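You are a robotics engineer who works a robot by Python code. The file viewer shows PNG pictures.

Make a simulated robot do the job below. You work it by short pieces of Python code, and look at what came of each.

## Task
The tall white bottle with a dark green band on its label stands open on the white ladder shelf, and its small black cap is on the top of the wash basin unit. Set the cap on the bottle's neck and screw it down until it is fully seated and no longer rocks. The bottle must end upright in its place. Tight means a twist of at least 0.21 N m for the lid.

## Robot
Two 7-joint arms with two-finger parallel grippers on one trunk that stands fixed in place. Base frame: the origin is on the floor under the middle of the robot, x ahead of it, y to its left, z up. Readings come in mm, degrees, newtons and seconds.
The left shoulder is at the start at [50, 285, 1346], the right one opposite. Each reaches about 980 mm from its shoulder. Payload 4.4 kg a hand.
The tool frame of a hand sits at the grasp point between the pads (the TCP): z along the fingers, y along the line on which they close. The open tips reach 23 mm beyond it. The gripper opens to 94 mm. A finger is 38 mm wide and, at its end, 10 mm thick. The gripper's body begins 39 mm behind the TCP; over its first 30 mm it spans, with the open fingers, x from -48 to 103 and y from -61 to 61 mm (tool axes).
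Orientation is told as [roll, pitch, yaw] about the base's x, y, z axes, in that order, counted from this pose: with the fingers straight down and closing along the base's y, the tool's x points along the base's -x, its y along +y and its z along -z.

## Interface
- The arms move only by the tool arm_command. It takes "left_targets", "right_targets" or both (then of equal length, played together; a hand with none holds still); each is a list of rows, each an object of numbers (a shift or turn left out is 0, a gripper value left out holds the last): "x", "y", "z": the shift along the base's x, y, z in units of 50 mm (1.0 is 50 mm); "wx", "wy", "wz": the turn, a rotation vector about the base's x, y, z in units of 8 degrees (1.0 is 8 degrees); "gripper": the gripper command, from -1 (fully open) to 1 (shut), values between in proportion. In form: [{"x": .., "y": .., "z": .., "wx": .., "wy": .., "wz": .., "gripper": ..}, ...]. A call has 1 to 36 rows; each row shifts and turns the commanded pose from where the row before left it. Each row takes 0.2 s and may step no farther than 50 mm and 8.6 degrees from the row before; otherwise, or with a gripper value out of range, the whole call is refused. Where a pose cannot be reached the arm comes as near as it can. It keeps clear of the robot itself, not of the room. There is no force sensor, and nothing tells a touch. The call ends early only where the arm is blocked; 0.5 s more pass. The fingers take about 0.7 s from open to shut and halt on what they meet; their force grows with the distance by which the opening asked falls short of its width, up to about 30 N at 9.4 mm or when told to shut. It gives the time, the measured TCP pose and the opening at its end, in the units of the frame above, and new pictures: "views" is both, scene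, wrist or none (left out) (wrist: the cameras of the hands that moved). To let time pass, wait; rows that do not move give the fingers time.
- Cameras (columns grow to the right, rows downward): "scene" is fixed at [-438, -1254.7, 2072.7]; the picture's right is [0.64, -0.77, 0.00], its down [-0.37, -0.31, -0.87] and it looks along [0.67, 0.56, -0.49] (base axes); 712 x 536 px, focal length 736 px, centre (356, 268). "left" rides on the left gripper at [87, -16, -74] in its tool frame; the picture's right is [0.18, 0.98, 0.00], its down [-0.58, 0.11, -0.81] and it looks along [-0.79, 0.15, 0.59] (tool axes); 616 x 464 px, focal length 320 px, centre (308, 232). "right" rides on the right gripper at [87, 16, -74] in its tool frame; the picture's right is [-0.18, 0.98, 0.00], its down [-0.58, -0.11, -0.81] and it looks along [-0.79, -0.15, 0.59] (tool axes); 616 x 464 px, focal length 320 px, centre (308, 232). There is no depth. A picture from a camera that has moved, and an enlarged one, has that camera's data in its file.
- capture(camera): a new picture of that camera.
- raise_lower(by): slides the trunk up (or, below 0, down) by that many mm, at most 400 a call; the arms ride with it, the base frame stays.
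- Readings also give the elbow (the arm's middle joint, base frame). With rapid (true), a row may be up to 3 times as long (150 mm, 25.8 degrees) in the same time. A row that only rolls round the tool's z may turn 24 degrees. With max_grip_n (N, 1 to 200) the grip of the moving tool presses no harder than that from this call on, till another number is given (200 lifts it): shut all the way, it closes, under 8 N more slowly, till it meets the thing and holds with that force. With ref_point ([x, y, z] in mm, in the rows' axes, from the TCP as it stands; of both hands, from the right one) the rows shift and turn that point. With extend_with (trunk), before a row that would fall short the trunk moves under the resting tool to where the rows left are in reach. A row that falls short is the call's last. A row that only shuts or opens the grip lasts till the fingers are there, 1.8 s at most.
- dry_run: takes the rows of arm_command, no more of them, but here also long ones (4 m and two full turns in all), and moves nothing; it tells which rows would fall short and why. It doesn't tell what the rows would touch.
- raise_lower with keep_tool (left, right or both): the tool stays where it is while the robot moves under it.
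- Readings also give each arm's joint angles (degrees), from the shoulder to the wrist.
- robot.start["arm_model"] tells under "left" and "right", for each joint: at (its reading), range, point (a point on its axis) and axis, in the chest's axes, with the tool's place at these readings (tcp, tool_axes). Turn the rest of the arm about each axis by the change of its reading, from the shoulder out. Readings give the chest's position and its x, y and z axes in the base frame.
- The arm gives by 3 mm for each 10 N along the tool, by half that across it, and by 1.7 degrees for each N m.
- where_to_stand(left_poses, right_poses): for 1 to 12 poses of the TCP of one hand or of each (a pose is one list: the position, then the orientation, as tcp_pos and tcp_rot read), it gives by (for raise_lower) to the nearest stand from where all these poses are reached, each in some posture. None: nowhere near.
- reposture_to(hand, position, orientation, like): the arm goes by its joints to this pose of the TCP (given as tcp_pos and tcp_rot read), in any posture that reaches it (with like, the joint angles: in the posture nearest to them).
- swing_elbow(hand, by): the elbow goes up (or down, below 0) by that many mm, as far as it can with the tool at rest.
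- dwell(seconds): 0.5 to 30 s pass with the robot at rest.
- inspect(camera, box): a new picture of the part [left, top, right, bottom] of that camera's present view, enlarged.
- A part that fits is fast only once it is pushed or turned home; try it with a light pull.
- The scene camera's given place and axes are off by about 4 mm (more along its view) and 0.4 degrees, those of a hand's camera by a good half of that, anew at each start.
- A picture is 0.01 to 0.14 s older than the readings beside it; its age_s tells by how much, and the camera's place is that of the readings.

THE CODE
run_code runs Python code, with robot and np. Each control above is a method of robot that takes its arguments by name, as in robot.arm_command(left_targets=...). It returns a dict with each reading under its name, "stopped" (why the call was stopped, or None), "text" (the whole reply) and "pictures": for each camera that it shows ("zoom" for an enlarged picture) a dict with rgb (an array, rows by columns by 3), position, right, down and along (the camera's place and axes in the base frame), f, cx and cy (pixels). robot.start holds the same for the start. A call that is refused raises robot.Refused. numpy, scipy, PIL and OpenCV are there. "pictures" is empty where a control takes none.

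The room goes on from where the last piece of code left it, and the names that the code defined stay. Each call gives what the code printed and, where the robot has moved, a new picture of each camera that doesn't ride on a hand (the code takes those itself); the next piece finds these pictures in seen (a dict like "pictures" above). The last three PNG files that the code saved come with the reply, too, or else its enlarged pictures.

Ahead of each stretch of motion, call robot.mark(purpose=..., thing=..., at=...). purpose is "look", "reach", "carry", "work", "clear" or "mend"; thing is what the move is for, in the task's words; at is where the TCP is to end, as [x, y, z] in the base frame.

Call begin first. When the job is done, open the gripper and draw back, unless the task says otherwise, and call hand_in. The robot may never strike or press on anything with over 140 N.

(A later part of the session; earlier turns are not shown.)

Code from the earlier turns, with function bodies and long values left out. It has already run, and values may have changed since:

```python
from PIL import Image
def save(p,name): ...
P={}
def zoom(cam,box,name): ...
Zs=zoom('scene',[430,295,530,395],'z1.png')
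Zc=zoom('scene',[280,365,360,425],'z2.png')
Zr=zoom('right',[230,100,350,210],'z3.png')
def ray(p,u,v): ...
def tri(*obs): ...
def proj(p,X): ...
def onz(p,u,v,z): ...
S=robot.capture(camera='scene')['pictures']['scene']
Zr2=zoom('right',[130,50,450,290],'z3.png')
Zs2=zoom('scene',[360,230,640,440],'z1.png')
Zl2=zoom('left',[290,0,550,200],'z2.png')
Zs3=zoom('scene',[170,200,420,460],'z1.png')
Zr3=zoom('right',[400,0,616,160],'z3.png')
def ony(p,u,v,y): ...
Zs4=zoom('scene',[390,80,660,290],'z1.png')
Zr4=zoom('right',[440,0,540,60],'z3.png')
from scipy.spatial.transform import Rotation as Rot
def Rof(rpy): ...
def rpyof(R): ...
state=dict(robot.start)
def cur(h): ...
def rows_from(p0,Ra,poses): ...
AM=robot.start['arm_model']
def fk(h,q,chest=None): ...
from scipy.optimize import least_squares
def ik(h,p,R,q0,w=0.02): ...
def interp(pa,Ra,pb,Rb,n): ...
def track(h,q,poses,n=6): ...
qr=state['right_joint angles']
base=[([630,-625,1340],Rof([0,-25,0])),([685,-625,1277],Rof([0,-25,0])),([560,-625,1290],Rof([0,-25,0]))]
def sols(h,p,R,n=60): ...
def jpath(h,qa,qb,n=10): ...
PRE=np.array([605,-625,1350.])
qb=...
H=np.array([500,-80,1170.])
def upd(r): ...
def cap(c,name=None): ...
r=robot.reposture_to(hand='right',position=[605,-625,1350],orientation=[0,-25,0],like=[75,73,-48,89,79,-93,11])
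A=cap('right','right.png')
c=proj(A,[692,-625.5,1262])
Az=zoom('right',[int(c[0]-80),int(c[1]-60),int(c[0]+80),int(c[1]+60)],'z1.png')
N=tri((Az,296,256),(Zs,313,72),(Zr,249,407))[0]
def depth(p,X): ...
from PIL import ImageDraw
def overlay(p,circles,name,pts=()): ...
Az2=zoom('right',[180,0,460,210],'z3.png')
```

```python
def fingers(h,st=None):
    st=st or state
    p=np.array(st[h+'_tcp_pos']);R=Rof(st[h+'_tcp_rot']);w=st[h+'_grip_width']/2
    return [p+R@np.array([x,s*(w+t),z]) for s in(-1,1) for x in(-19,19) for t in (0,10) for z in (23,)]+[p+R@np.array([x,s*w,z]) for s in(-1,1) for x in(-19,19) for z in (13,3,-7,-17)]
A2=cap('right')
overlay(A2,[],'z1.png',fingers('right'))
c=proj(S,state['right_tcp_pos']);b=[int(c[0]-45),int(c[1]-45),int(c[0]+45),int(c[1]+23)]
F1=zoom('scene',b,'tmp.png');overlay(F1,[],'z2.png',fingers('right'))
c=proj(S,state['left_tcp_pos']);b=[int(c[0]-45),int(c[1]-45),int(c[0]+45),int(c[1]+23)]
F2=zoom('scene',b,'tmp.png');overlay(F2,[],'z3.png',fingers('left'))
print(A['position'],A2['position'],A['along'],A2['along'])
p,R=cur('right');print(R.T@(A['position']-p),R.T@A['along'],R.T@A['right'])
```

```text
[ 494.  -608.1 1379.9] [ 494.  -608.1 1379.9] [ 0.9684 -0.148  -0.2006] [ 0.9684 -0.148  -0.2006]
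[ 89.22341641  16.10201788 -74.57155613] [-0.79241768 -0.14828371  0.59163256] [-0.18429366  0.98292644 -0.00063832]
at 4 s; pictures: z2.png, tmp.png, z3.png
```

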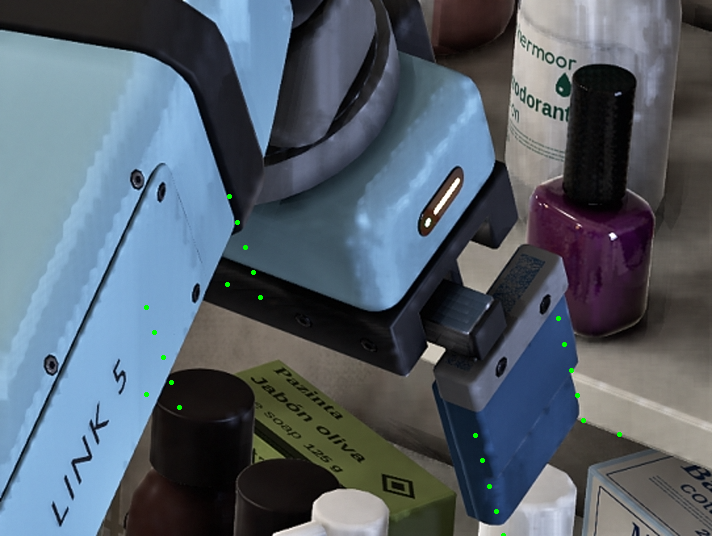

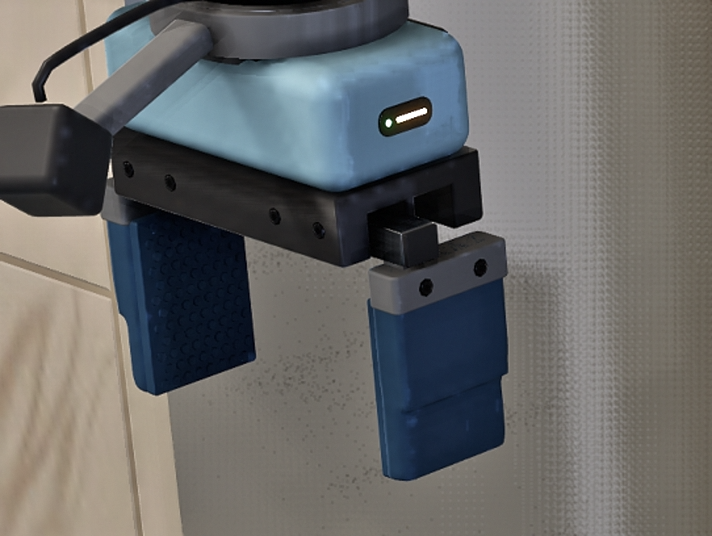

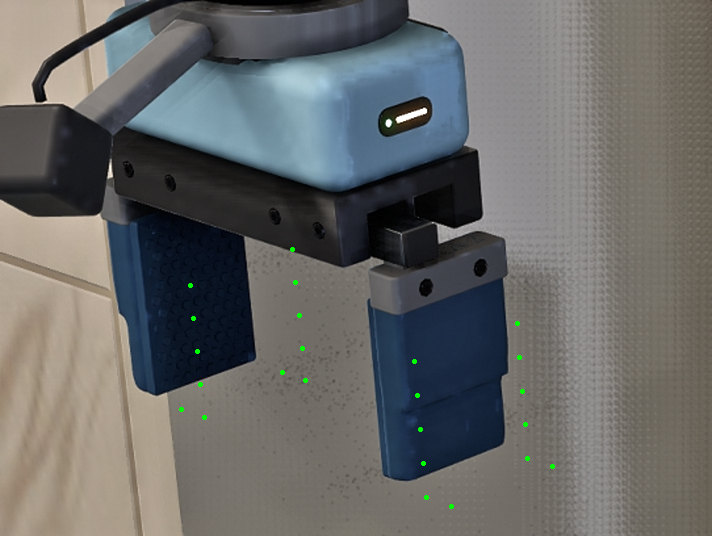

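```python
CAMOFF={}
for h in('left','right'):
    m=AM[h];tc=np.array(m['tcp'])+np.array(robot.start['chest position']);Rt=np.array(m['tool_axes']).T
    c=P[h];print(h,Rt.T@(c['position']-tc),Rt.T@c['right'],Rt.T@c['down'],Rt.T@c['along'])
    CAMOFF[h]=(Rt.T@(c['position']-tc),Rt.T@np.array([c['right'],c['down'],c['along']]).T)
def tcp_from_cam(h,c):
    o,Rc=CAMOFF[h];R=np.array([c['right'],c['down'],c['along']]).T@np.linalg.inv(Rc)
    R=Rot.from_matrix(R).as_matrix()
    return c['position']-R@o,R
p,R=tcp_from_cam('right',A);print(p,rpyof(R));print(fk('right',state['right_joint angles'])[0])
def fpts(p,R,w): return [p+R@np.array([x,s*(w/2+t),z]) for s in(-1,1) for x in(-19,19) for t in (0,10) for z in (23,)]+[p+R@np.array([x,s*w/2,z]) for s in(-1,1) for x in(-19,19) for z in (13,3,-7,-17)]
G1=zoom('right',[90,130,250,290],'t.png');G2=zoom('right',[400,85,560,265],'t.png')
overlay(G1,[],'z1.png',fpts(p,R,94));overlay(G2,[],'z2.png',fpts(p,R,94));overlay(F1,[],'z3.png',fpts(p,R,94))
print([proj(F1,X).round() for X in fpts(p,R,94)[:4]])
```

```text
left [ 87.41581 -17.81622 -74.60158] [ 0.18412253  0.98294118 -0.00001162] [-0.58172373  0.10902165 -0.80598589] [-0.79223478  0.14840699  0.59181953]
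right [ 86.7      15.39252 -74.80154] [-0.1825      0.98320003  0.00020168] [-0.5821     -0.1078806  -0.80598922] [-0.7924     -0.1472408   0.59201473]
[ 604.20560135 -623.60332877 1348.86031109] [ -0.20791013 -25.03196097   0.08346425]
[ 604.86363811 -625.38104733 1349.00317528]
[array([577., 428.]), array([613., 442.]), array([496., 544.]), array([532., 558.])]
at 4 s; pictures: z1.png, z2.png, z3.png
```

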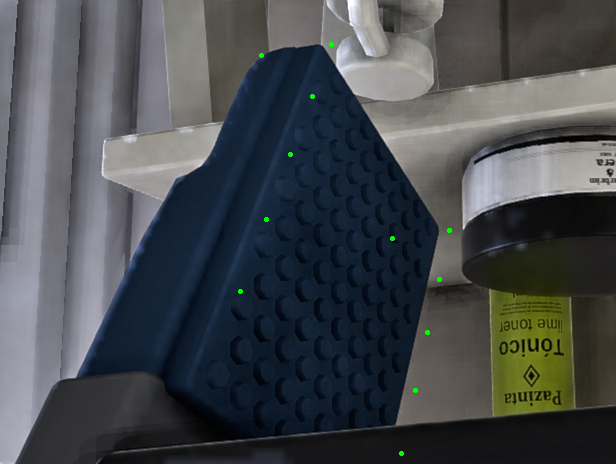

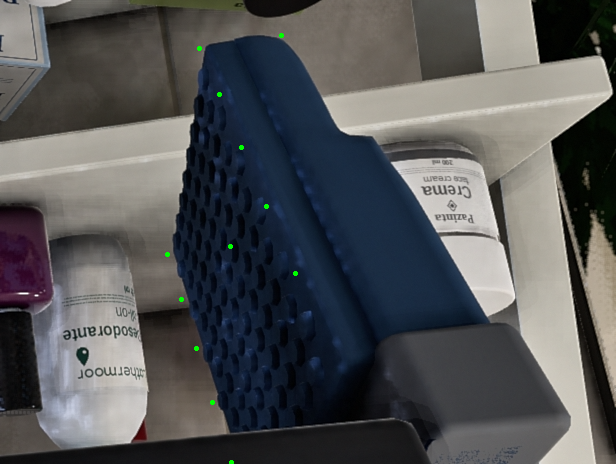

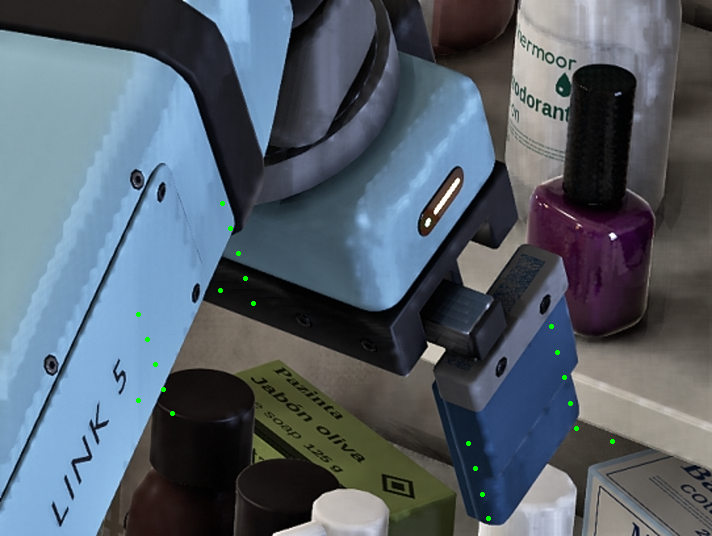

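```python
# bundle adjustment: each obs = (point name, picture, shot id, camera, u, v, sigma px in that picture)
def corr(p,camname,dc,ds):
    Rc=np.array([p['right'],p['down'],p['along']]).T
    q=dict(p);R2=Rot.from_rotvec(np.radians(ds[3:])).as_matrix()@Rc@Rot.from_rotvec(np.radians(dc[3:])).as_matrix()
    q['position']=p['position']+Rc@dc[:3]+ds[:3];q['right'],q['down'],q['along']=R2.T
    return q
OBS=[('neck',Az,'A','right',296,256,2),('neck',Zr,'0','right',249,407,2),('neck',Zs,None,'scene',313,72,1.5),
('aloe',Az2,'A','right',117,232,2),('aloe',Zr,'0','right',74,361,2),('aloe',Zs,None,'scene',413,174,1.5),
('pump',Az,'A','right',555,72,3),('pump',Zr,'0','right',396,318,3),('pump',Zs,None,'scene',191,89,2),
('col',Az2,'A','right',538,153,3),('col',Zr,'0','right',507,321,3),('col',Zs,None,'scene',148,73,2),
('s4L',Zs2,None,'scene',35,313,1.5),('s4L',Zr2,'0','right',543,31,2),
('s4R',Zs2,None,'scene',470,517,1.5),('s4R',Zr2,'0','right',38,122,2),
('s3L',Zs2,None,'scene',107,95,1.5),('s3L',Zr2,'0','right',583,294,2),('s3L',G2,'A','right',612,88,3),
('s3R',Zs2,None,'scene',560,265,1.5),('s3R',G1,'A','right',103,167,3),
('nail',F1,None,'scene',604,80,2),('nail',A,'A','right',366,240,1.5),
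('ovf',Zs3,None,'scene',324,272,1.5),('ovf',Zl2,'L0','left',116,156,2),
('soap',Zs3,None,'scene',159,31,1.5),('soap',Zl2,'L0','left',524,425,2)]
pL=np.array([568.1,-40.2,1485.3]);RL=Rof([0.05,0,0.1]);pA=np.array([605.2,-624.4,1349.6]);RA=Rof([-0.15,-25,0.1])
FIX=[(pL+RL@[19,47.5,23],F2,None,'scene',157,394,4),(pL+RL@[-19,47.5,23],F2,None,'scene',256,360,4),(pL+RL@[19,-57,23],F2,None,'scene',403,482,5),(pL+RL@[-19,-57,23],F2,None,'scene',506,447,5),
(pA+RA@[-19,-57,23],F1,None,'scene',581,421,6),(pA+RA@[19,-57,23],F1,None,'scene',502,528,6),
(pA+RA@[19,-47.7,23],G1,'A','right',320,44,4),(pA+RA@[-19,-47.7,23],G1,'A','right',439,232,4),(pA+RA@[19,47.7,23],G2,'A','right',205,45,4),(pA+RA@[-19,47.7,23],G2,'A','right',172,248,4)]
def BA(OBS,FIX):
    names=sorted({o[0] for o in OBS});shots=sorted({o[2] for o in OBS+FIX if o[2]});cams=['scene','right','left']
    X0=np.concatenate([tri(*[(o[1],o[4],o[5]) for o in OBS if o[0]==n])[0] for n in names])
    def unpack(x):
        dc={c:x[6*i:6*i+6] for i,c in enumerate(cams)};k=18
        ds={s:x[k+6*i:k+6*i+6] for i,s in enumerate(shots)};ds[None]=np.zeros(6);k+=6*len(shots)
        return dc,ds,{n:x[k+3*i:k+3*i+3] for i,n in enumerate(names)}
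    def f(x):
        dc,ds,X=unpack(x);r=[]
        for o in OBS+FIX:
            Y=X[o[0]] if isinstance(o[0],str) else o[0]
            r+=list((proj(corr(o[1],o[3],dc[o[3]],ds[o[2]]),Y)-o[4:6])/o[6])
        r+=list(dc['scene']/[3,3,6,.3,.3,.3])
        for c in('right','left'): r+=list(dc[c]/[1.5,1.5,2.5,.2,.2,.2])
        for s in shots: r+=list(ds[s]/[.7,.7,.7,.1,.1,.1])
        return np.array(r)
    s=least_squares(f,np.r_[np.zeros(18+6*len(shots)),X0],loss='soft_l1',f_scale=2)
    dc,ds,X=unpack(s.x);C=np.sqrt(np.diag(np.linalg.inv(s.jac.T@s.jac)));_,_,sd=unpack(C)
    for c in cams: print(c,dc[c].round(2))
    for n in names: print(n,X[n].round(1),sd[n].round(1))
    print('res',s.fun[:2*len(OBS+FIX)].round(1))
    return dc,ds,X
DC,DS,X=BA(OBS,FIX)
```

```text
scene [ 1.51  0.45  4.01 -0.21  0.35  0.22]
right [-0.16  0.51  1.8   0.03  0.13 -0.05]
left [-0.48  0.38  0.89 -0.11 -0.13 -0.01]
aloe [ 689.1 -684.4 1244.7] [1.5 0.7 1.1]
col [ 725.3 -544.  1215.5] [2.6 1.1 2.1]
nail [ 783.4 -598.5 1335.7] [3.1 1.5 1.8]
neck [ 706.  -629.4 1259.4] [1.7 0.5 1.1]
ovf [826.7  71.3 836.2] [5.1 4.6 5.9]
pump [ 700.4 -579.2 1234.2] [2.3 0.7 1.7]
s3L [ 753.5 -416.8 1262.7] [3.2 2.2 2.1]
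s3R [ 750.7 -843.8 1264.4] [1.8 1.3 1.4]
s4L [ 652.6 -417.8 1081.4] [3.5 2.4 4. ]
s4R [ 653.2 -843.2 1082.4] [2.3 1.4 2.4]
soap [ 860.   430.4 1100.4] [11.9 15.6 10.7]
res [ 0.3 -0.  -0.4 -0.1  0.2 -0.  -0.4  0.4  0.5 -0.6  0.1 -0.1 -0.1 -0.2 -0.   0.6 -0.2 -0.  -0.5 -0.2  0.3 -0.2 -0.  -0.4  0.  -0.   0.  -0.   0.  -0.   0.
 -0.1 -0.2 -0.9 -0.4  0.  -0.1 -0.5 -0.2  0.8  0.2  0.6  0.3  0.6  1.3  1.2 -0.3  0.2 -0.2  0.2 -0.3  0.  -0.2  0.1 -0.3  0.6  0.4 -0.2  0.5  0.5  0.1 -0.5
 -0.3 -1.4 -0.6  0.2 -0.1 -0.5  0.2 -0.5 -0.1  0.1 -0.3  1.3]
at 4 s; pictures: none, as the robot has not moved
```

```python
Z6=np.zeros(6)
def K(p,cam,shot=None): return corr(p,cam,DC[cam],DS.get(shot,Z6))
N=X['neck']
circ=[(N,12),(N-[0,0,27],12),(N-[0,0,27],13.8),(N-[0,0,62],25.5),(N-[0,0,174],25.5)]
overlay(K(Az,'right','A'),circ,'z1.png');overlay(K(Zs,'scene'),circ+[(X['aloe'],16),(X['aloe']-[0,0,155],21.5),(X['pump']-[0,0,145],17.5)],'z2.png')
overlay(K(Az2,'right','A'),circ+[(X['aloe'],16),(X['aloe']-[0,0,55],21.5),(X['pump']-[0,0,55],17.5)],'z3.png')
for nm,a,b in [('s2',(45,291),(531,440)),('s1',(61,62),(586,181))]:
    print(nm,ony(K(Zs4,'scene'),*a,-417), ony(K(Zs4,'scene'),*b,-843.5))
for z in (870,880,890,900,910): print(z,onz(K(Zc,'scene'),354,231,z),onz(K(Zr4,'right','0'),290,21,z), 'edge',onz(K(Zr3,'right','0'),77,0,z-30),onz(K(Zs3,'scene'),397,503,z-30))
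```

```text
s2 [ 748.5 -417.  1441.4] [ 745.3 -843.5 1445.4]
s1 [ 759.8 -417.  1633.6] [ 762.2 -843.5 1633.3]
870 [ 666.  -234.1  870. ] [ 675.  -242.1  870. ] edge [ 660.6 -344.2  840. ] [ 536.  -333.2  840. ]
880 [ 656.8 -242.6  880. ] [ 671.  -246.2  880. ] edge [ 656.9 -346.7  850. ] [ 528.1 -340.7  850. ]
890 [ 647.7 -251.1  890. ] [ 666.9 -250.4  890. ] edge [ 653.2 -349.3  860. ] [ 520.2 -348.2  860. ]
900 [ 638.5 -259.6  900. ] [ 662.8 -254.5  900. ] edge [ 649.5 -351.8  870. ] [ 512.3 -355.6  870. ]
910 [ 629.3 -268.1  910. ] [ 658.7 -258.6  910. ] edge [ 645.7 -354.4  880. ] [ 504.4 -363.1  880. ]
at 4 s; pictures: z1.png, z2.png, z3.png
```

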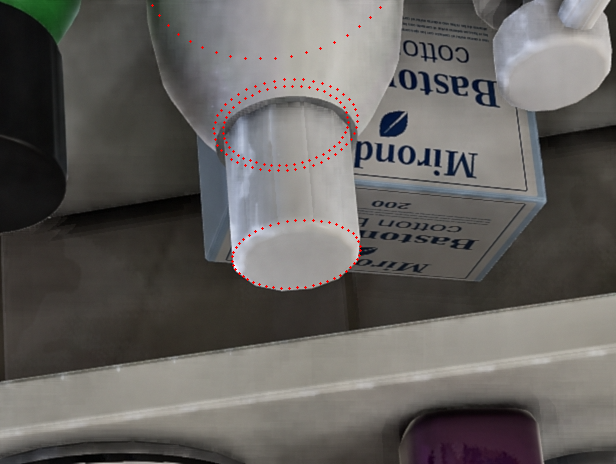

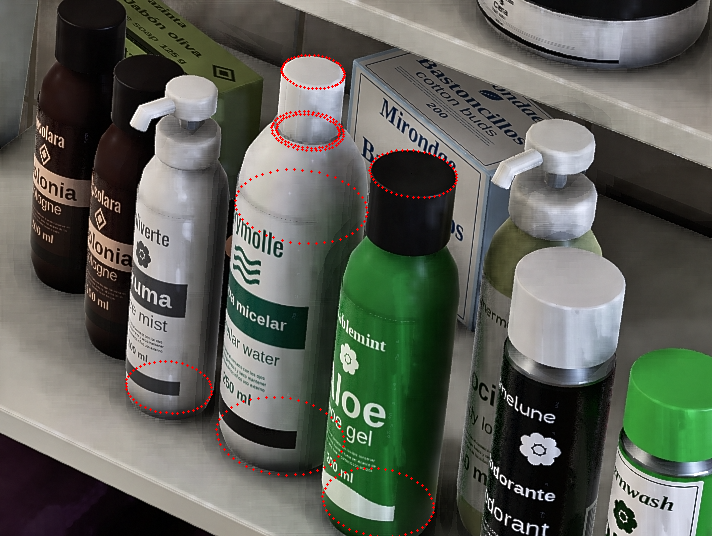

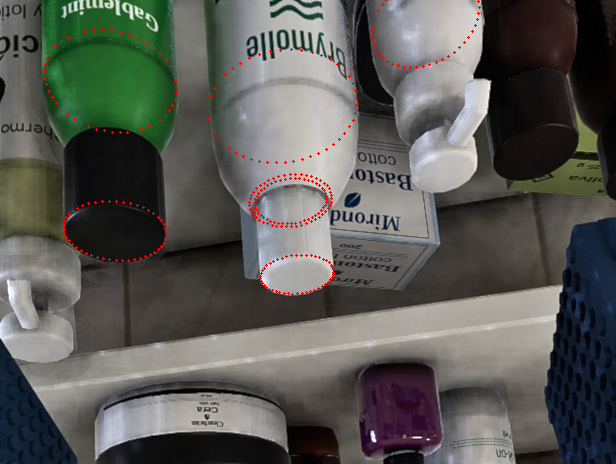

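```python
CMD={'right':[np.array([605,-625,1350.]),Rof([0,-25,0])],'left':[np.array([568.3,-40.2,1485.2]),Rof([0,0,0.07])]}
RT=Rof([0,-25,0])
GR=np.array([703,-629.4,1265.5])
NH=np.array([500,-80,1160.])     # neck top at the hand-over
HR=GR+(NH-N)
RLH=Rof([0,-90,-50]);LH=NH-[0,0,90];LPRE=LH-RLH[:,2]*95
print(HR,LH,LPRE)
q=track('left',state['left_joint angles'],[(LPRE,RLH),(LH,RLH)],n=12)
print(robot.dry_run(left_targets=rows_from(*CMD['left'],[(LPRE,RLH),(LH,RLH)]))['text'])
CAPG=np.array([648,-250,890.])
seq=[(GR,RT),(GR+[-110,0,15],RT),(HR,RT),(HR+[0,0,60],RT),(CAPG+[0,0,100],Rof([0,0,0])),(CAPG,Rof([0,0,0])),(CAPG+[0,0,100],Rof([0,0,0])),(NH+[0,0,80],Rof([0,0,120])),(NH+[0,0,20],Rof([0,0,240])),(NH+[0,0,10],Rof([0,0,120])),(NH+[0,0,10],Rof([0,0,0])),(NH+[0,0,10],Rof([0,0,-80]))]
print(robot.dry_run(right_targets=rows_from(*CMD['right'],seq))['text'])
q=track('right',state['right_joint angles'],seq)
```

```text
[ 496.95205655  -80.04343641 1166.115158  ] [ 500.  -80. 1070.] [ 438.93517708   -7.2257779  1070.        ]
[ 439.   -7. 1070.] [   8.   23.  -47.  122. -164.   20. -172.] 10.3 elbow [118. 434. 955.]
[ 500.  -80. 1070.] [  17.   13.  -50.  110. -164.   21. -172.] 11.7 elbow [184. 363. 952.]
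left hand would fall short: row 1, 2 (row 1: joint 5 at its end (1 is at the shoulder); short by 130.0 mm and 30.0 degrees; another posture of the arm reaches the last pose; with extend_with the robot looks for a place from which the rows are in reach)
every row is in reach
[ 703. -629. 1266.] [ 74.  63. -54.  73.  74. -83.   6.] 0.0 elbow [ 252. -651. 1295.]
[ 593. -629. 1280.] [ 68.  79. -53.  93.  81. -82.  12.] 0.0 elbow [ 145. -694. 1318.]
[ 497.  -80. 1166.] [  68.   28.  -71.  122.   51. -105.   82.] 0.0 elbow [ 404. -464. 1203.]
[ 497.  -80. 1226.] [  72.   26.  -67.  122.   57. -109.   82.] 0.0 elbow [ 419. -455. 1233.]
[ 648. -250.  990.] [ 59.  36. -70.  86.  66. -89.  45.] 0.0 elbow [ 352. -520. 1169.]
[ 648. -250.  890.] [ 53.  33. -72.  77.  61. -80.  42.] 0.0 elbow [ 345. -499. 1132.]
[ 648. -250.  990.] [ 59.  36. -70.  86.  66. -89.  45.] 0.0 elbow [ 353. -520. 1169.]
[ 500.  -80. 1240.] [  80.   26.  -70.  111.   87. -108.  -38.] 0.0 elbow [ 430. -455. 1282.]
[ 500.  -80. 1180.] [  78.   28.  -77.  112.   83. -101. -158.] 0.0 elbow [ 423. -466. 1271.]
[ 500.  -80. 1170.] [  72.   27.  -72.  112.   79. -105.  -39.] 0.0 elbow [ 417. -459. 1233.]
[ 500.  -80. 1170.] [  65.   24.  -63.  112.   73. -113.   78.] 0.0 elbow [ 407. -440. 1183.]
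[ 500.  -80. 1170.] [  62.   23.  -60.  112.   71. -115.  158.] 0.0 elbow [ 403. -433. 1169.]
at 4 s; pictures: scene
```

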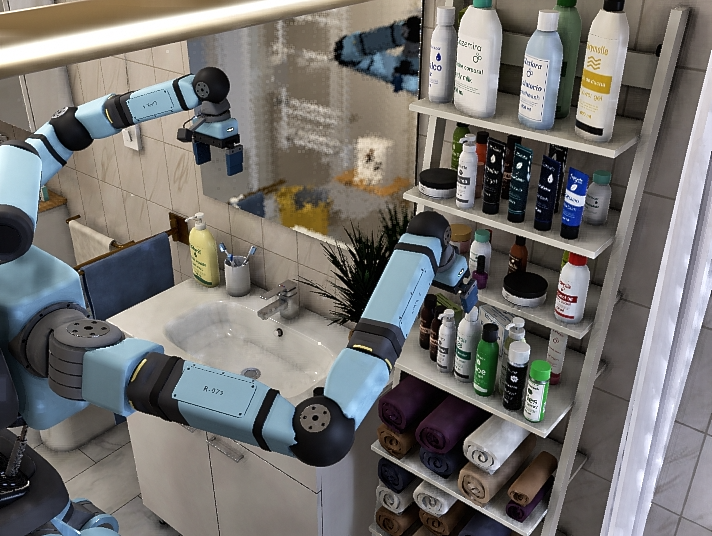

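```python
Rz=lambda a: Rot.from_euler('z',a,degrees=True).as_matrix()
for yaw in (-55,-65,-75):
  for NHz in (1160,):
    NH=np.array([500,-80,NHz],float)
    RLH=Rof([0,-90,yaw])@Rz(180);LH=NH-[0,0,123];LPRE=LH-RLH[:,2]*90
    print(yaw,np.linalg.norm(Rot.from_matrix(RLH@CMD['left'][1].T).as_rotvec(degrees=True)))
    q=track('left',state['left_joint angles'],[(LPRE,RLH),(LH,RLH)],n=12)
    print(robot.dry_run(left_targets=rows_from(*CMD['left'],[(LPRE,RLH),(LH,RLH)]))['text'])
```

```text
-55 141.83992401685822
[ 448.   -6. 1037.] [   7.   23.  -46.  117. -149.   15.  -10.] 0.0 elbow [111. 433. 954.]
[ 500.  -80. 1037.] [  14.   12.  -48.  106. -150.   17.  -10.] 0.0 elbow [162. 355. 943.]
every row is in reach
-65 135.29640525406182
[ 462.    2. 1037.] [  22.   32.  -59.  114. -118.    7.  -26.] 0.0 elbow [ 195.  495. 1009.]
[ 500.  -80. 1037.] [  24.   19.  -57.  104. -123.   12.  -26.] 0.0 elbow [223. 403. 978.]
every row is in reach
-75 128.96307182369836
[ 477.    7. 1037.] [ 28.  34. -60. 110. -62.  15. -77.] 0.0 elbow [ 225.  504. 1030.]
[ 500.  -80. 1037.] [ 37.  24. -70. 101. -65.   8. -72.] 0.0 elbow [ 290.  440. 1034.]
every row is in reach
at 4 s; pictures: scene
```

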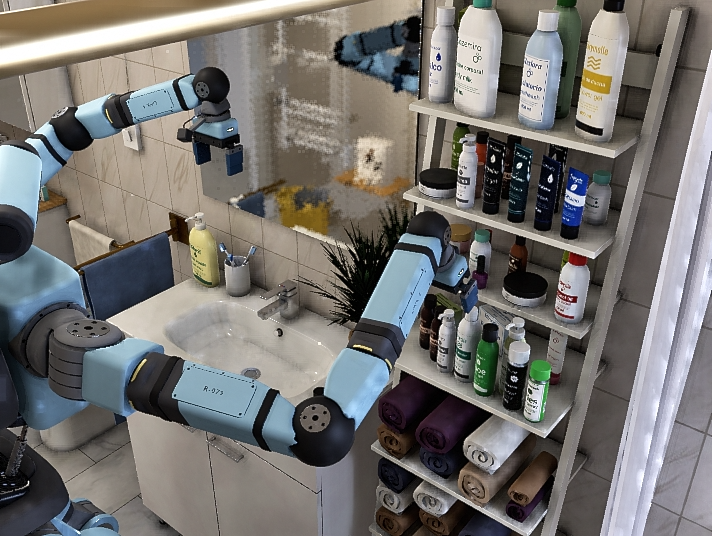

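```python
def onx(p,u,v,x):
    o,d=ray(p,u,v);return (o+d*(x-o[0])/d[0]).round(1)
Zt=zoom('scene',[0,170,260,365],'z1.png')
SK=K(S,'scene')
for x in (900,930,960): print(onx(SK,178,228,x))
print(tri((SK,178,228),(P['left'],548,176)))
for yaw in (-90,):
    NH=np.array([500,-80,1160.])
    RLH=Rof([0,-90,yaw])@Rz(180);LH=NH-[0,0,123];LPRE=LH-RLH[:,2]*90
    q=track('left',state['left_joint angles'],[(LPRE,RLH),(LH,RLH)],n=12)
    print(robot.dry_run(left_targets=rows_from(*CMD['left'],[(LPRE,RLH),(LH,RLH)]))['text'])
```

```text
[900.  603.4 987. ]
[930.  645.2 962.6]
[960.  686.9 938.2]
(array([932.1, 650.3, 960.4]), [1.3, 1.3])
[ 500.   10. 1037.] [ 35.  32. -62. 100. -45.  34. -89.] 0.0 elbow [ 264.  495. 1048.]
[ 500.  -80. 1037.] [ 39.  23. -67.  96. -50.  28. -86.] 0.0 elbow [ 302.  430. 1039.]
every row is in reach
at 4 s; pictures: scene, z1.png
```

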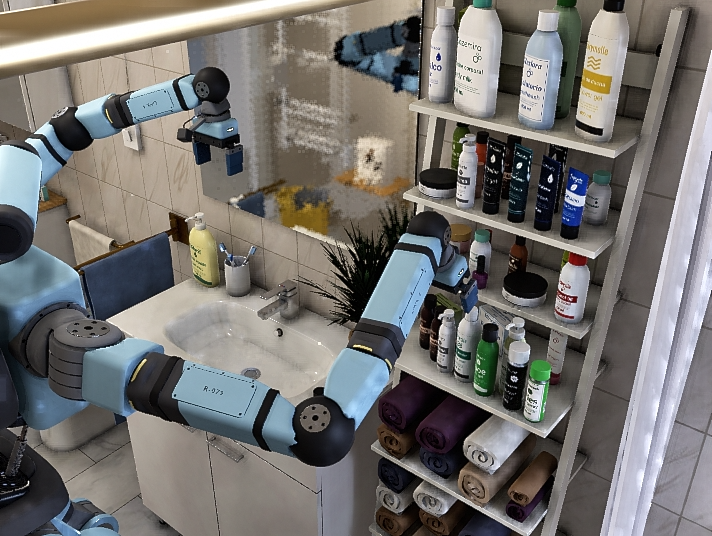

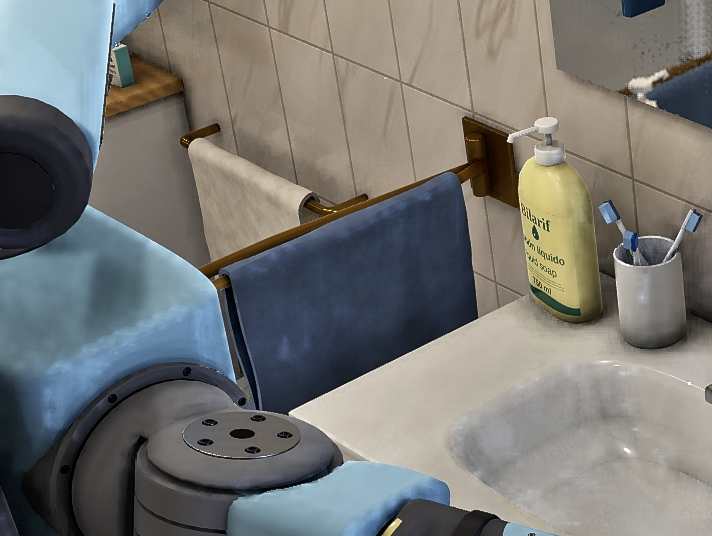

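```python
def g(w): return float(np.clip(1-w/47.,-1,1))
def ease(n,a=0.3):
    # trapezoid speed profile, cumulative 0..1 at n rows
    t=(np.arange(n)+.5)/n;v=np.minimum(1,np.minimum(t,1-t)/a) if a>0 else np.ones(n)
    return np.cumsum(v)/v.sum()
def line(pa,Ra,pb,Rb,n,grip=None,a=0.3):
    w=Rot.from_matrix(Rb@Ra.T).as_rotvec()
    return [(pa+(np.array(pb)-pa)*s,Rot.from_rotvec(w*s).as_matrix()@Ra,grip) for s in ease(n,a)]
def go(right=None,left=None,dry=False,**kw):
    a={}
    n=max(len(right or []),len(left or []))
    for h,ps in(('right',right),('left',left)):
        if ps:
            ps=list(ps)+[(ps[-1][0],ps[-1][1],None)]*(n-len(ps))
            a[h+'_targets']=rows_from(*CMD[h],ps)
    if dry:
        for k,v in a.items(): print(k,len(v),'max step',round(max(np.linalg.norm([r['x'],r['y'],r['z']]) for r in v)*50,1),'max turn',round(max(np.linalg.norm([r['wx'],r['wy'],r['wz']]) for r in v)*8,1))
        print(robot.dry_run(**a)['text']);return
    r=robot.arm_command(**a,**kw)
    for h,ps in(('right',right),('left',left)):
        if ps: CMD[h]=[np.array(ps[-1][0],float),ps[-1][1]]
    upd(r)
    extra=[l for l in r['text'].split('\n') if not l.startswith(('time','left_','right_','chest','trunk'))]
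    if extra: print(extra)
    return r
robot.mark(purpose='reach',thing='tall white bottle with a dark green band',at=GR.tolist())
r=go(right=line(*CMD['right'],GR,RT,7,g(42)))
B=cap('right','right.png');print(tcp_from_cam('right',B)[0])
c=proj(S,N);Bs=zoom('scene',[int(c[0]-60),int(c[1]-45),int(c[0]+60),int(c[1]+45)],'z1.png')
```

```text
stopped: None t 5.9
left [567.6, -40.1, 1485.4] [0.1, 0.0, 0.1] 94.1 [113.1, 6.4, -79.0, 73.1, -71.0, 108.8, -107.8] [434.7, 311.2, 1509.0]
right [703.6, -628.1, 1266.1] [-0.2, -25.0, 0.2] 42.4 [72.9, 62.2, -53.1, 73.1, 72.9, -83.2, 5.6] [253.9, -649.3, 1293.2]
chest [-0.2, -0.4, 1342.5]
["right joints allow a turn about the tool's z of: [170.0, -180.0]"]
[ 704.66828006 -627.57139921 1266.41805728]
at 6 s; pictures: scene, right.png, z1.png
```

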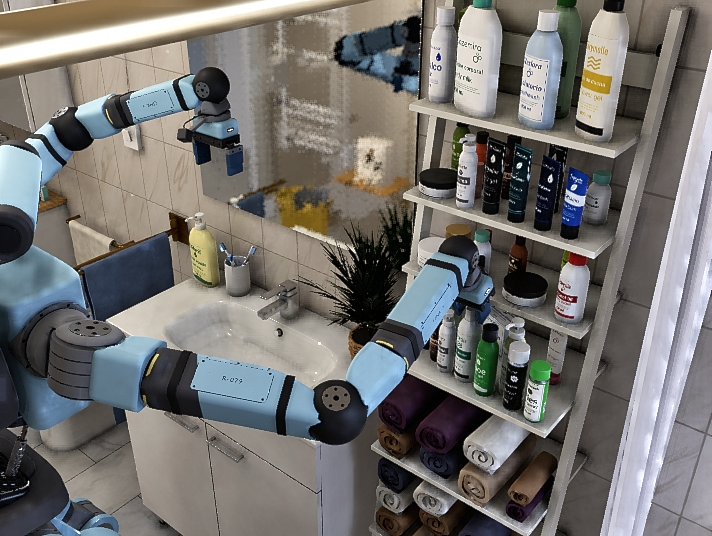

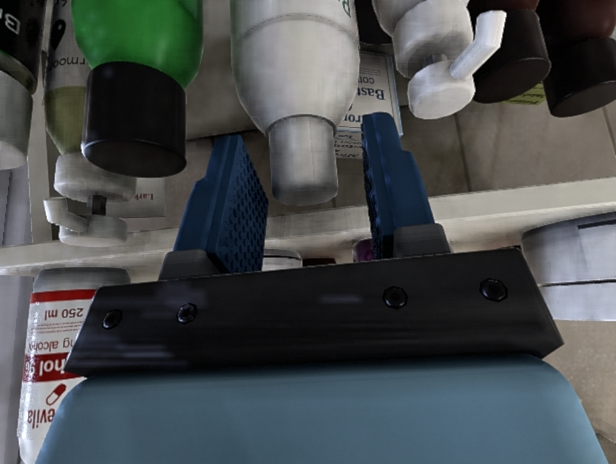

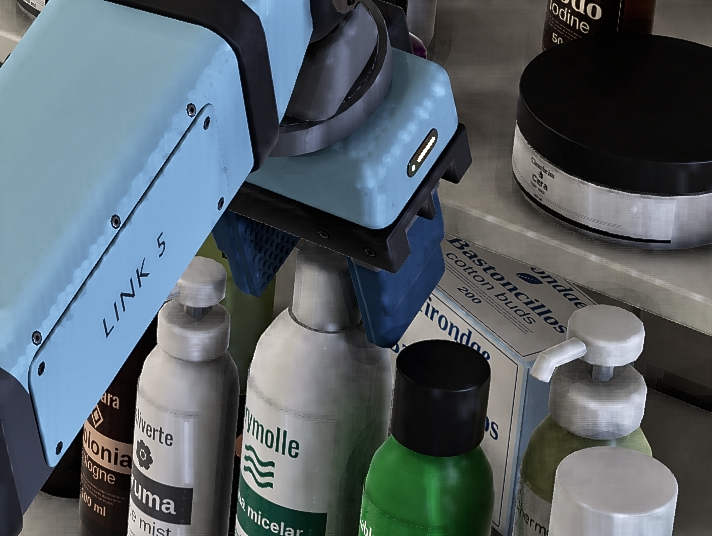

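```python
Bz=zoom('right',[210,90,410,240],'t.png')
def toolcam(z,h='right'):
    # same picture with its camera expressed in the tool frame (with the fitted mount error)
    o,Rc=CAMOFF[h];q=dict(z);q['position']=o.copy();q['right'],q['down'],q['along']=Rc.T
    return corr(q,h,DC[h],Z6)
Bt=toolcam(Bz)
p,R=cur('right');Nt=R.T@(N-p);up=R.T@[0,0,1.];print(Nt)
overlay(Bt,[(Nt,12,R.T),(Nt-23.5*up,12,R.T)],'z1.png',fpts(np.zeros(3),np.eye(3),43))
save(Bz,'z2.png')
```

```text
[ 0.62334697 -1.24024429  7.12305824]
at 6 s; pictures: t.png, z1.png, z2.png
```

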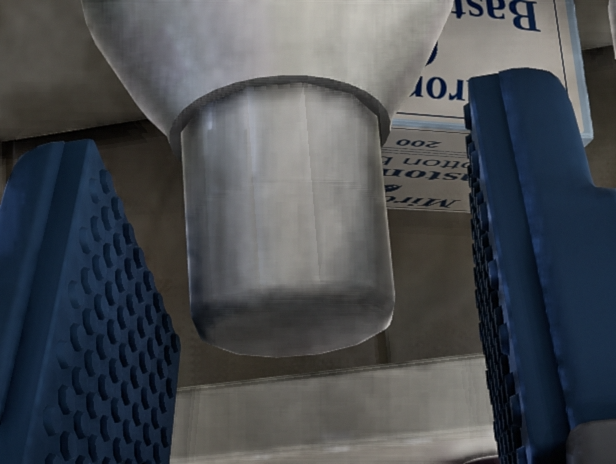

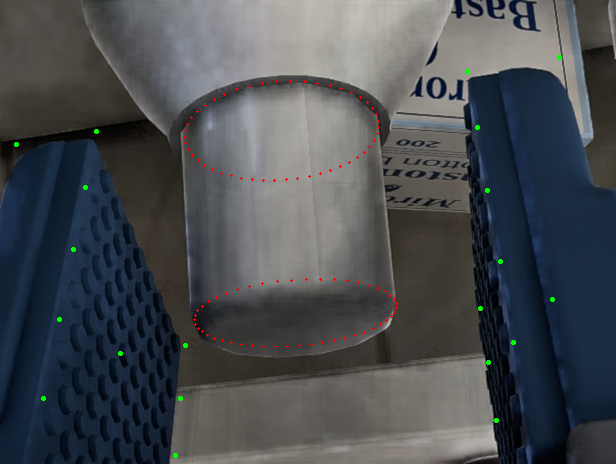

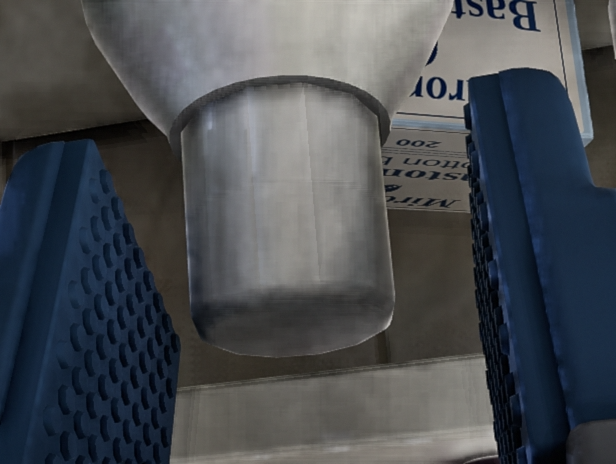

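```python
GR=GR+[0,-1.1,0]
r=go(right=[(GR,RT,g(36)),(GR,RT,1.0)],max_grip_n=28)
B1=cap('right','right.png')
if 19<state['right_grip_width']<27:
    robot.mark(purpose='carry',thing='tall white bottle with a dark green band',at=(GR+[500,-80,1160]-N).tolist())
    r=go(right=line(GR,RT,GR+[-2,0,12],RT,3))
    B2=cap('right','right2.png')
    Bs2=zoom('scene',[415,285,565,405],'z1.png')
```

```text
stopped: None t 6.6
left [567.8, -40.1, 1485.3] [0.1, 0.0, 0.1] 94.1 [113.1, 6.4, -79.0, 73.0, -71.0, 108.8, -107.8] [434.5, 311.4, 1513.9]
right [704.0, -629.8, 1266.1] [-0.2, -25.0, 0.2] 24.0 [72.9, 62.3, -53.0, 73.0, 73.0, -83.2, 5.4] [254.1, -649.8, 1294.6]
chest [0.0, -0.3, 1342.5]
["right joints allow a turn about the tool's z of: [170.0, -170.0]"]
stopped: None t 7.5
left [568.1, -40.4, 1485.3] [0.1, 0.0, 0.1] 94.1 [113.1, 6.4, -79.0, 73.0, -71.0, 108.8, -107.9] [432.3, 314.5, 1515.9]
right [701.4, -629.7, 1277.8] [-0.2, -25.0, 0.2] 24.0 [73.8, 62.4, -52.7, 73.2, 72.9, -84.5, 5.4] [256.7, -651.7, 1295.9]
chest [0.2, -0.6, 1342.5]
["right joints allow a turn about the tool's z of: [170.0, -170.0]"]
at 8 s; pictures: scene, right.png, right2.png, z1.png
```

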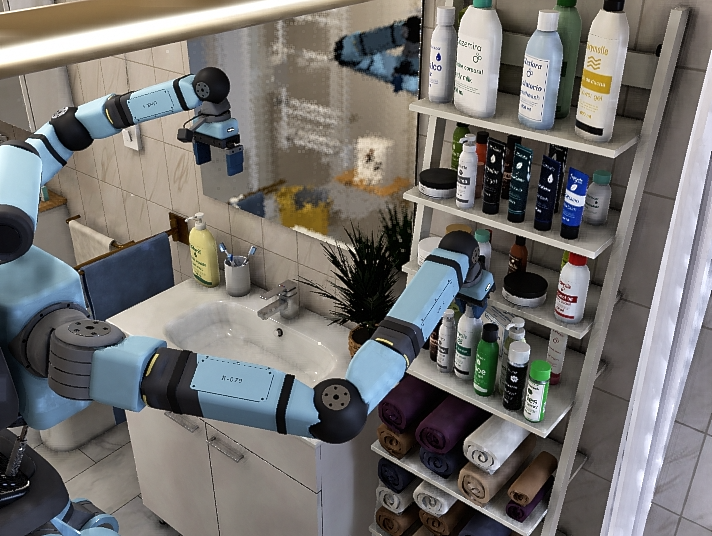

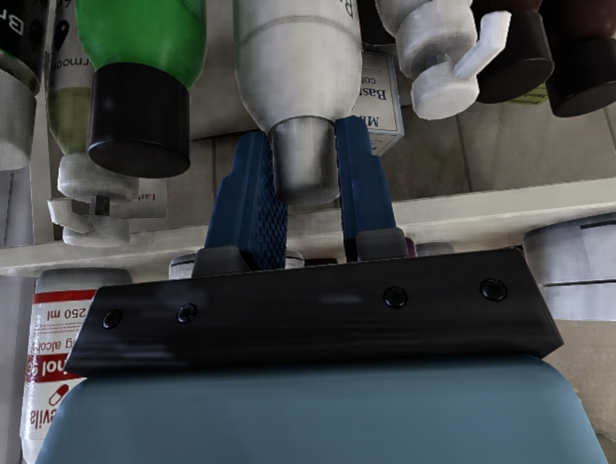

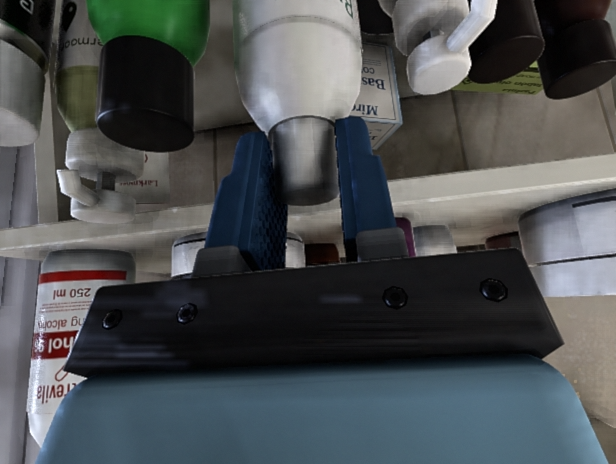

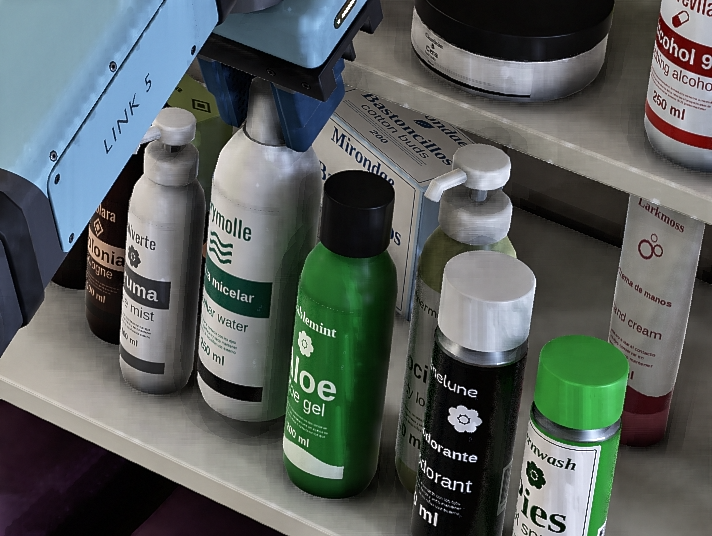

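```python
def bez(P,n=200):
    from math import comb
    P=np.array(P,float);k=len(P)-1;t=np.linspace(0,1,n)[:,None]
    return sum(comb(k,i)*t**i*(1-t)**(k-i)*P[i] for i in range(k+1))
def along(curve,speeds):
    s=np.r_[0,np.cumsum(np.linalg.norm(np.diff(curve,axis=0),axis=1))]
    u=np.cumsum(speeds);u=u/u[-1]*s[-1]
    return np.array([np.interp(u,s,curve[:,i]) for i in range(3)]).T
NH=np.array([500,-80,1160.])
NOFF=np.array([3.0,0,-6.1])          # neck top minus commanded TCP
HR=NH-NOFF
p0=CMD['right'][0];p1=np.array([630,p0[1],p0[2]+3])
curve=np.vstack([np.linspace(p0,p1,30),bez([p1,p1+[-110,0,0],[500,-500,1270],HR])[1:]])
sp=[6,14,20,24,26,28,31,34,37,39,40,40,40,40,40,40,40,38,34,28,21,13,5]
pts=along(curve,sp)
right=[(p,RT,None) for p in pts]
RLH=Rof([0,-90,-90])@Rz(180);LH=NH-[0,0,123];LPRE=LH-RLH[:,2]*85
left=line(*CMD['left'],LPRE,RLH,19,a=0.2)
print(pts.round()); go(right,left,dry=True)
```

```text
[[ 695. -630. 1278.]
 [ 681. -630. 1278.]
 [ 660. -630. 1279.]
 [ 636. -630. 1280.]
 [ 609. -629. 1280.]
 [ 583. -619. 1279.]
 [ 559. -599. 1277.]
 [ 541. -569. 1272.]
 [ 529. -534. 1266.]
 [ 520. -496. 1259.]
 [ 514. -456. 1251.]
 [ 509. -417. 1243.]
 [ 506. -377. 1235.]
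 [ 503. -337. 1226.]
 [ 501. -297. 1218.]
 [ 500. -258. 1209.]
 [ 499. -218. 1199.]
 [ 498. -180. 1190.]
 [ 498. -146. 1182.]
 [ 497. -119. 1176.]
 [ 497.  -98. 1170.]
 [ 497.  -85. 1167.]
 [ 497.  -80. 1166.]]
right_targets 23 max step 40.8 max turn 0.0
left_targets 23 max step 30.0 max turn 7.9
every row is in reach
at 8 s; pictures: scene
```

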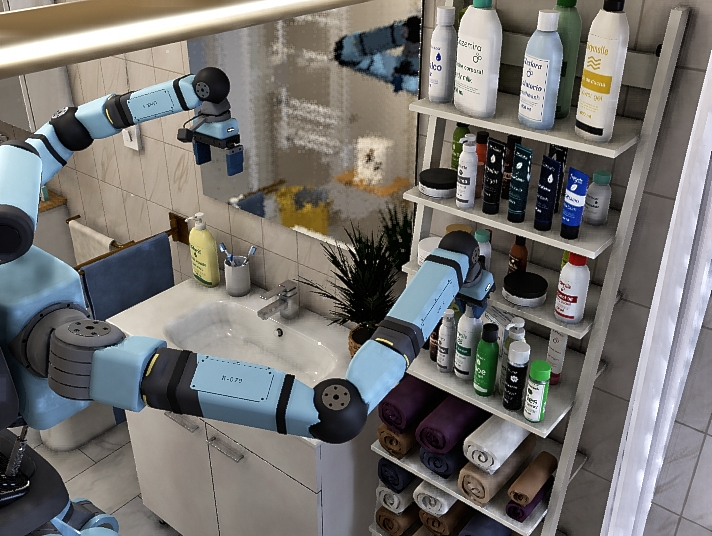

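```python
robot.mark(purpose='carry',thing='tall white bottle with a dark green band',at=HR.tolist())
r=go(right,left)
C1=cap('right','right.png');C2=cap('left','left.png')
c=proj(SK,NH-[0,0,70]);Cs=zoom('scene',[int(c[0]-80),int(c[1]-60),int(c[0]+80),int(c[1]+60)],'z1.png')
```

```text
stopped: None t 12.6
left [499.3, 5.6, 1037.5] [125.4, 89.9, -144.4] 94.1 [35.4, 32.2, -63.3, 100.0, -43.8, 33.0, -90.8] [267.2, 495.1, 1053.0]
right [497.7, -80.1, 1165.6] [0.1, -24.9, -0.1] 24.0 [69.9, 28.6, -74.2, 122.1, 52.3, -102.4, 83.7] [406.5, -467.8, 1222.8]
chest [-0.2, 0.6, 1345.1]
["left joints allow a turn about the tool's z of: [100.0, -340.0]", "right joints allow a turn about the tool's z of: [100.0, -280.0]"]
at 13 s; pictures: scene, right.png, left.png, z1.png
```

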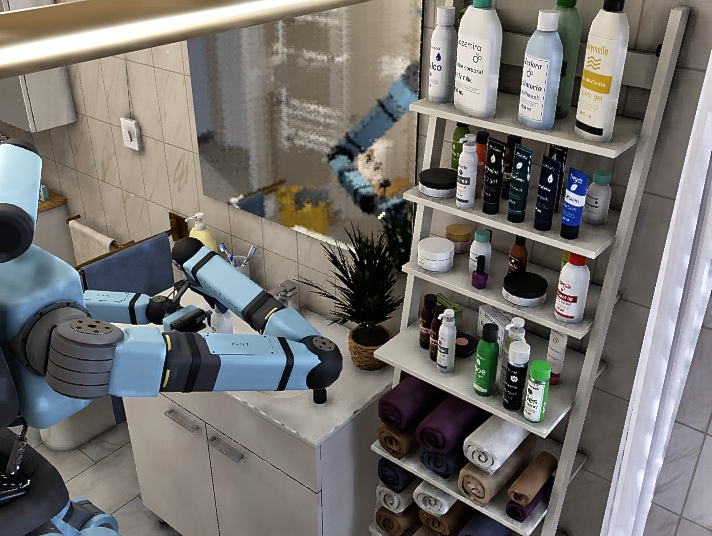

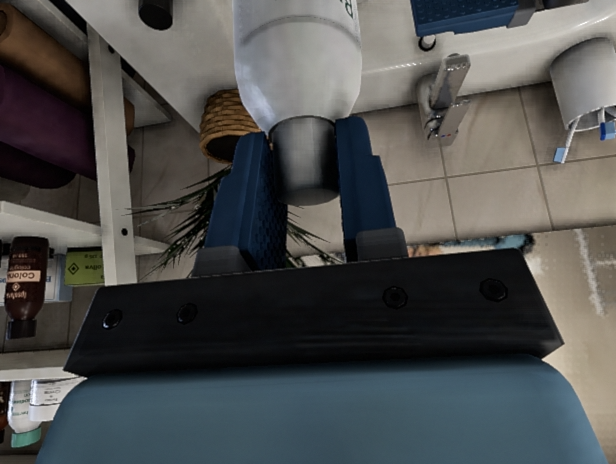

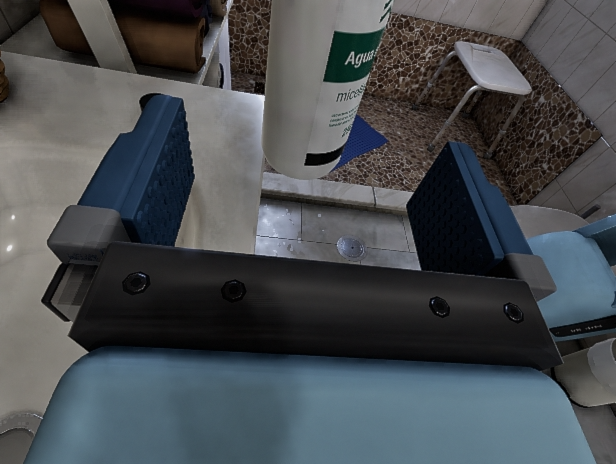

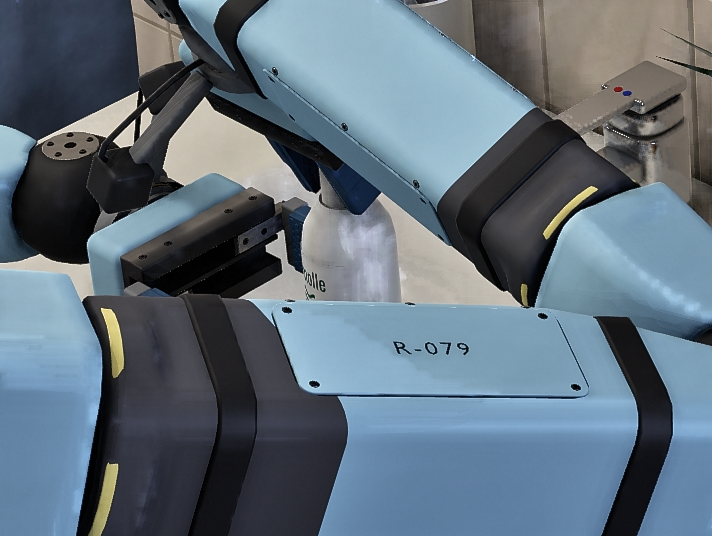

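```python
Cz=zoom('left',[200,0,460,196],'t.png')
CzK=K(Cz,'left')
overlay(CzK,[(NH-[0,0,z],25.5) for z in (174,140,110,80)],'z1.png')
Cc=zoom('right',[115,0,195,60],'z2.png')
print(tcp_from_cam('left',C2)[0],tcp_from_cam('right',C1)[0])
Cz2=zoom('right',[210,0,410,220],'t.png')
overlay(K(Cz2,'right'),[(NH,12),(NH-[0,0,23.5],12),(NH-[0,0,62],25.5)],'z3.png')
```

```text
[ 497.75733044    3.49247071 1036.84538115] [ 498.4219721   -79.4008101  1165.01434711]
at 13 s; pictures: z2.png, t.png, z3.png
```

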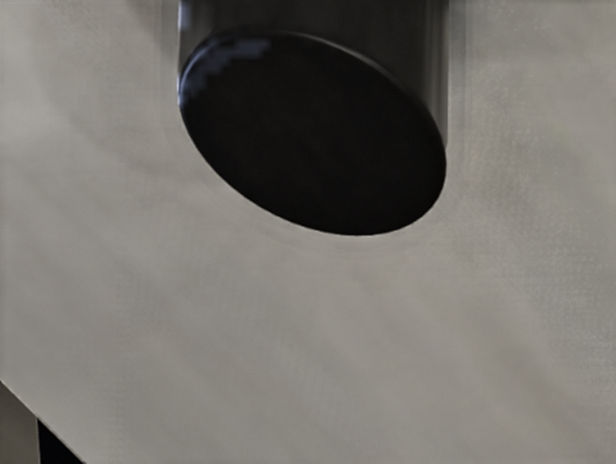

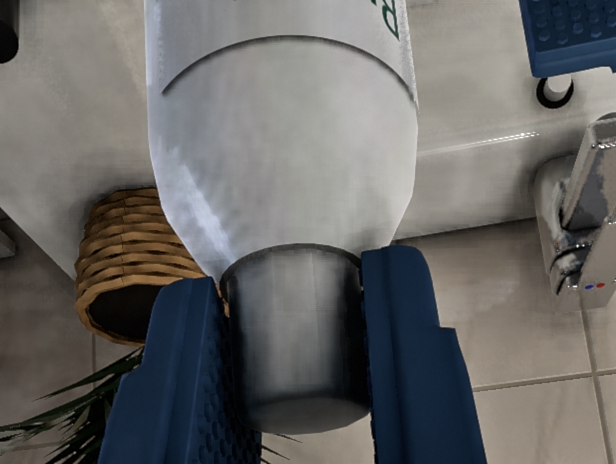

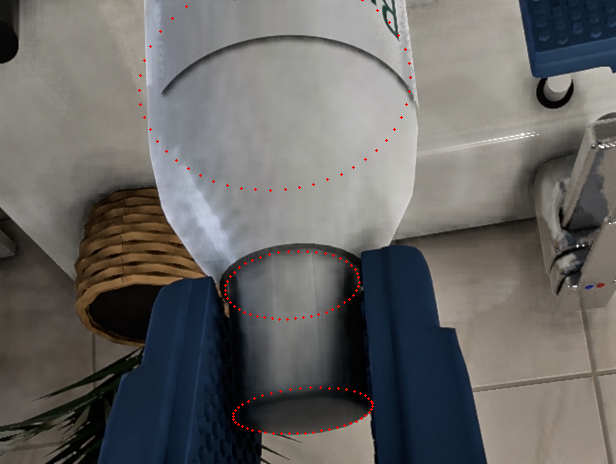

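```python
def corrT(z,h):
    # picture with camera pose from the TCP reading averaged with the camera's own
    return K(z,h)
print('cap top',tri((K(Cc,'right'),313,134),(K(Zc,'scene'),354,231)))
ct=tri((K(Cc,'right'),313,134),(K(Zc,'scene'),354,231))[0]
overlay(K(Cc,'right'),[(ct,17),(ct-[0,0,30],17)],'z2.png');overlay(K(Zc,'scene'),[(ct,17),(ct-[0,0,30],17)],'z3.png')
overlay(CzK,[(NH-[0,0,z],25.5) for z in (174,140,110,80)],'z1.png')
```

```text
cap top (array([ 650.4, -249. ,  887.9]), [0.6, 0.6])
at 13 s; pictures: z2.png, z3.png, z1.png
```

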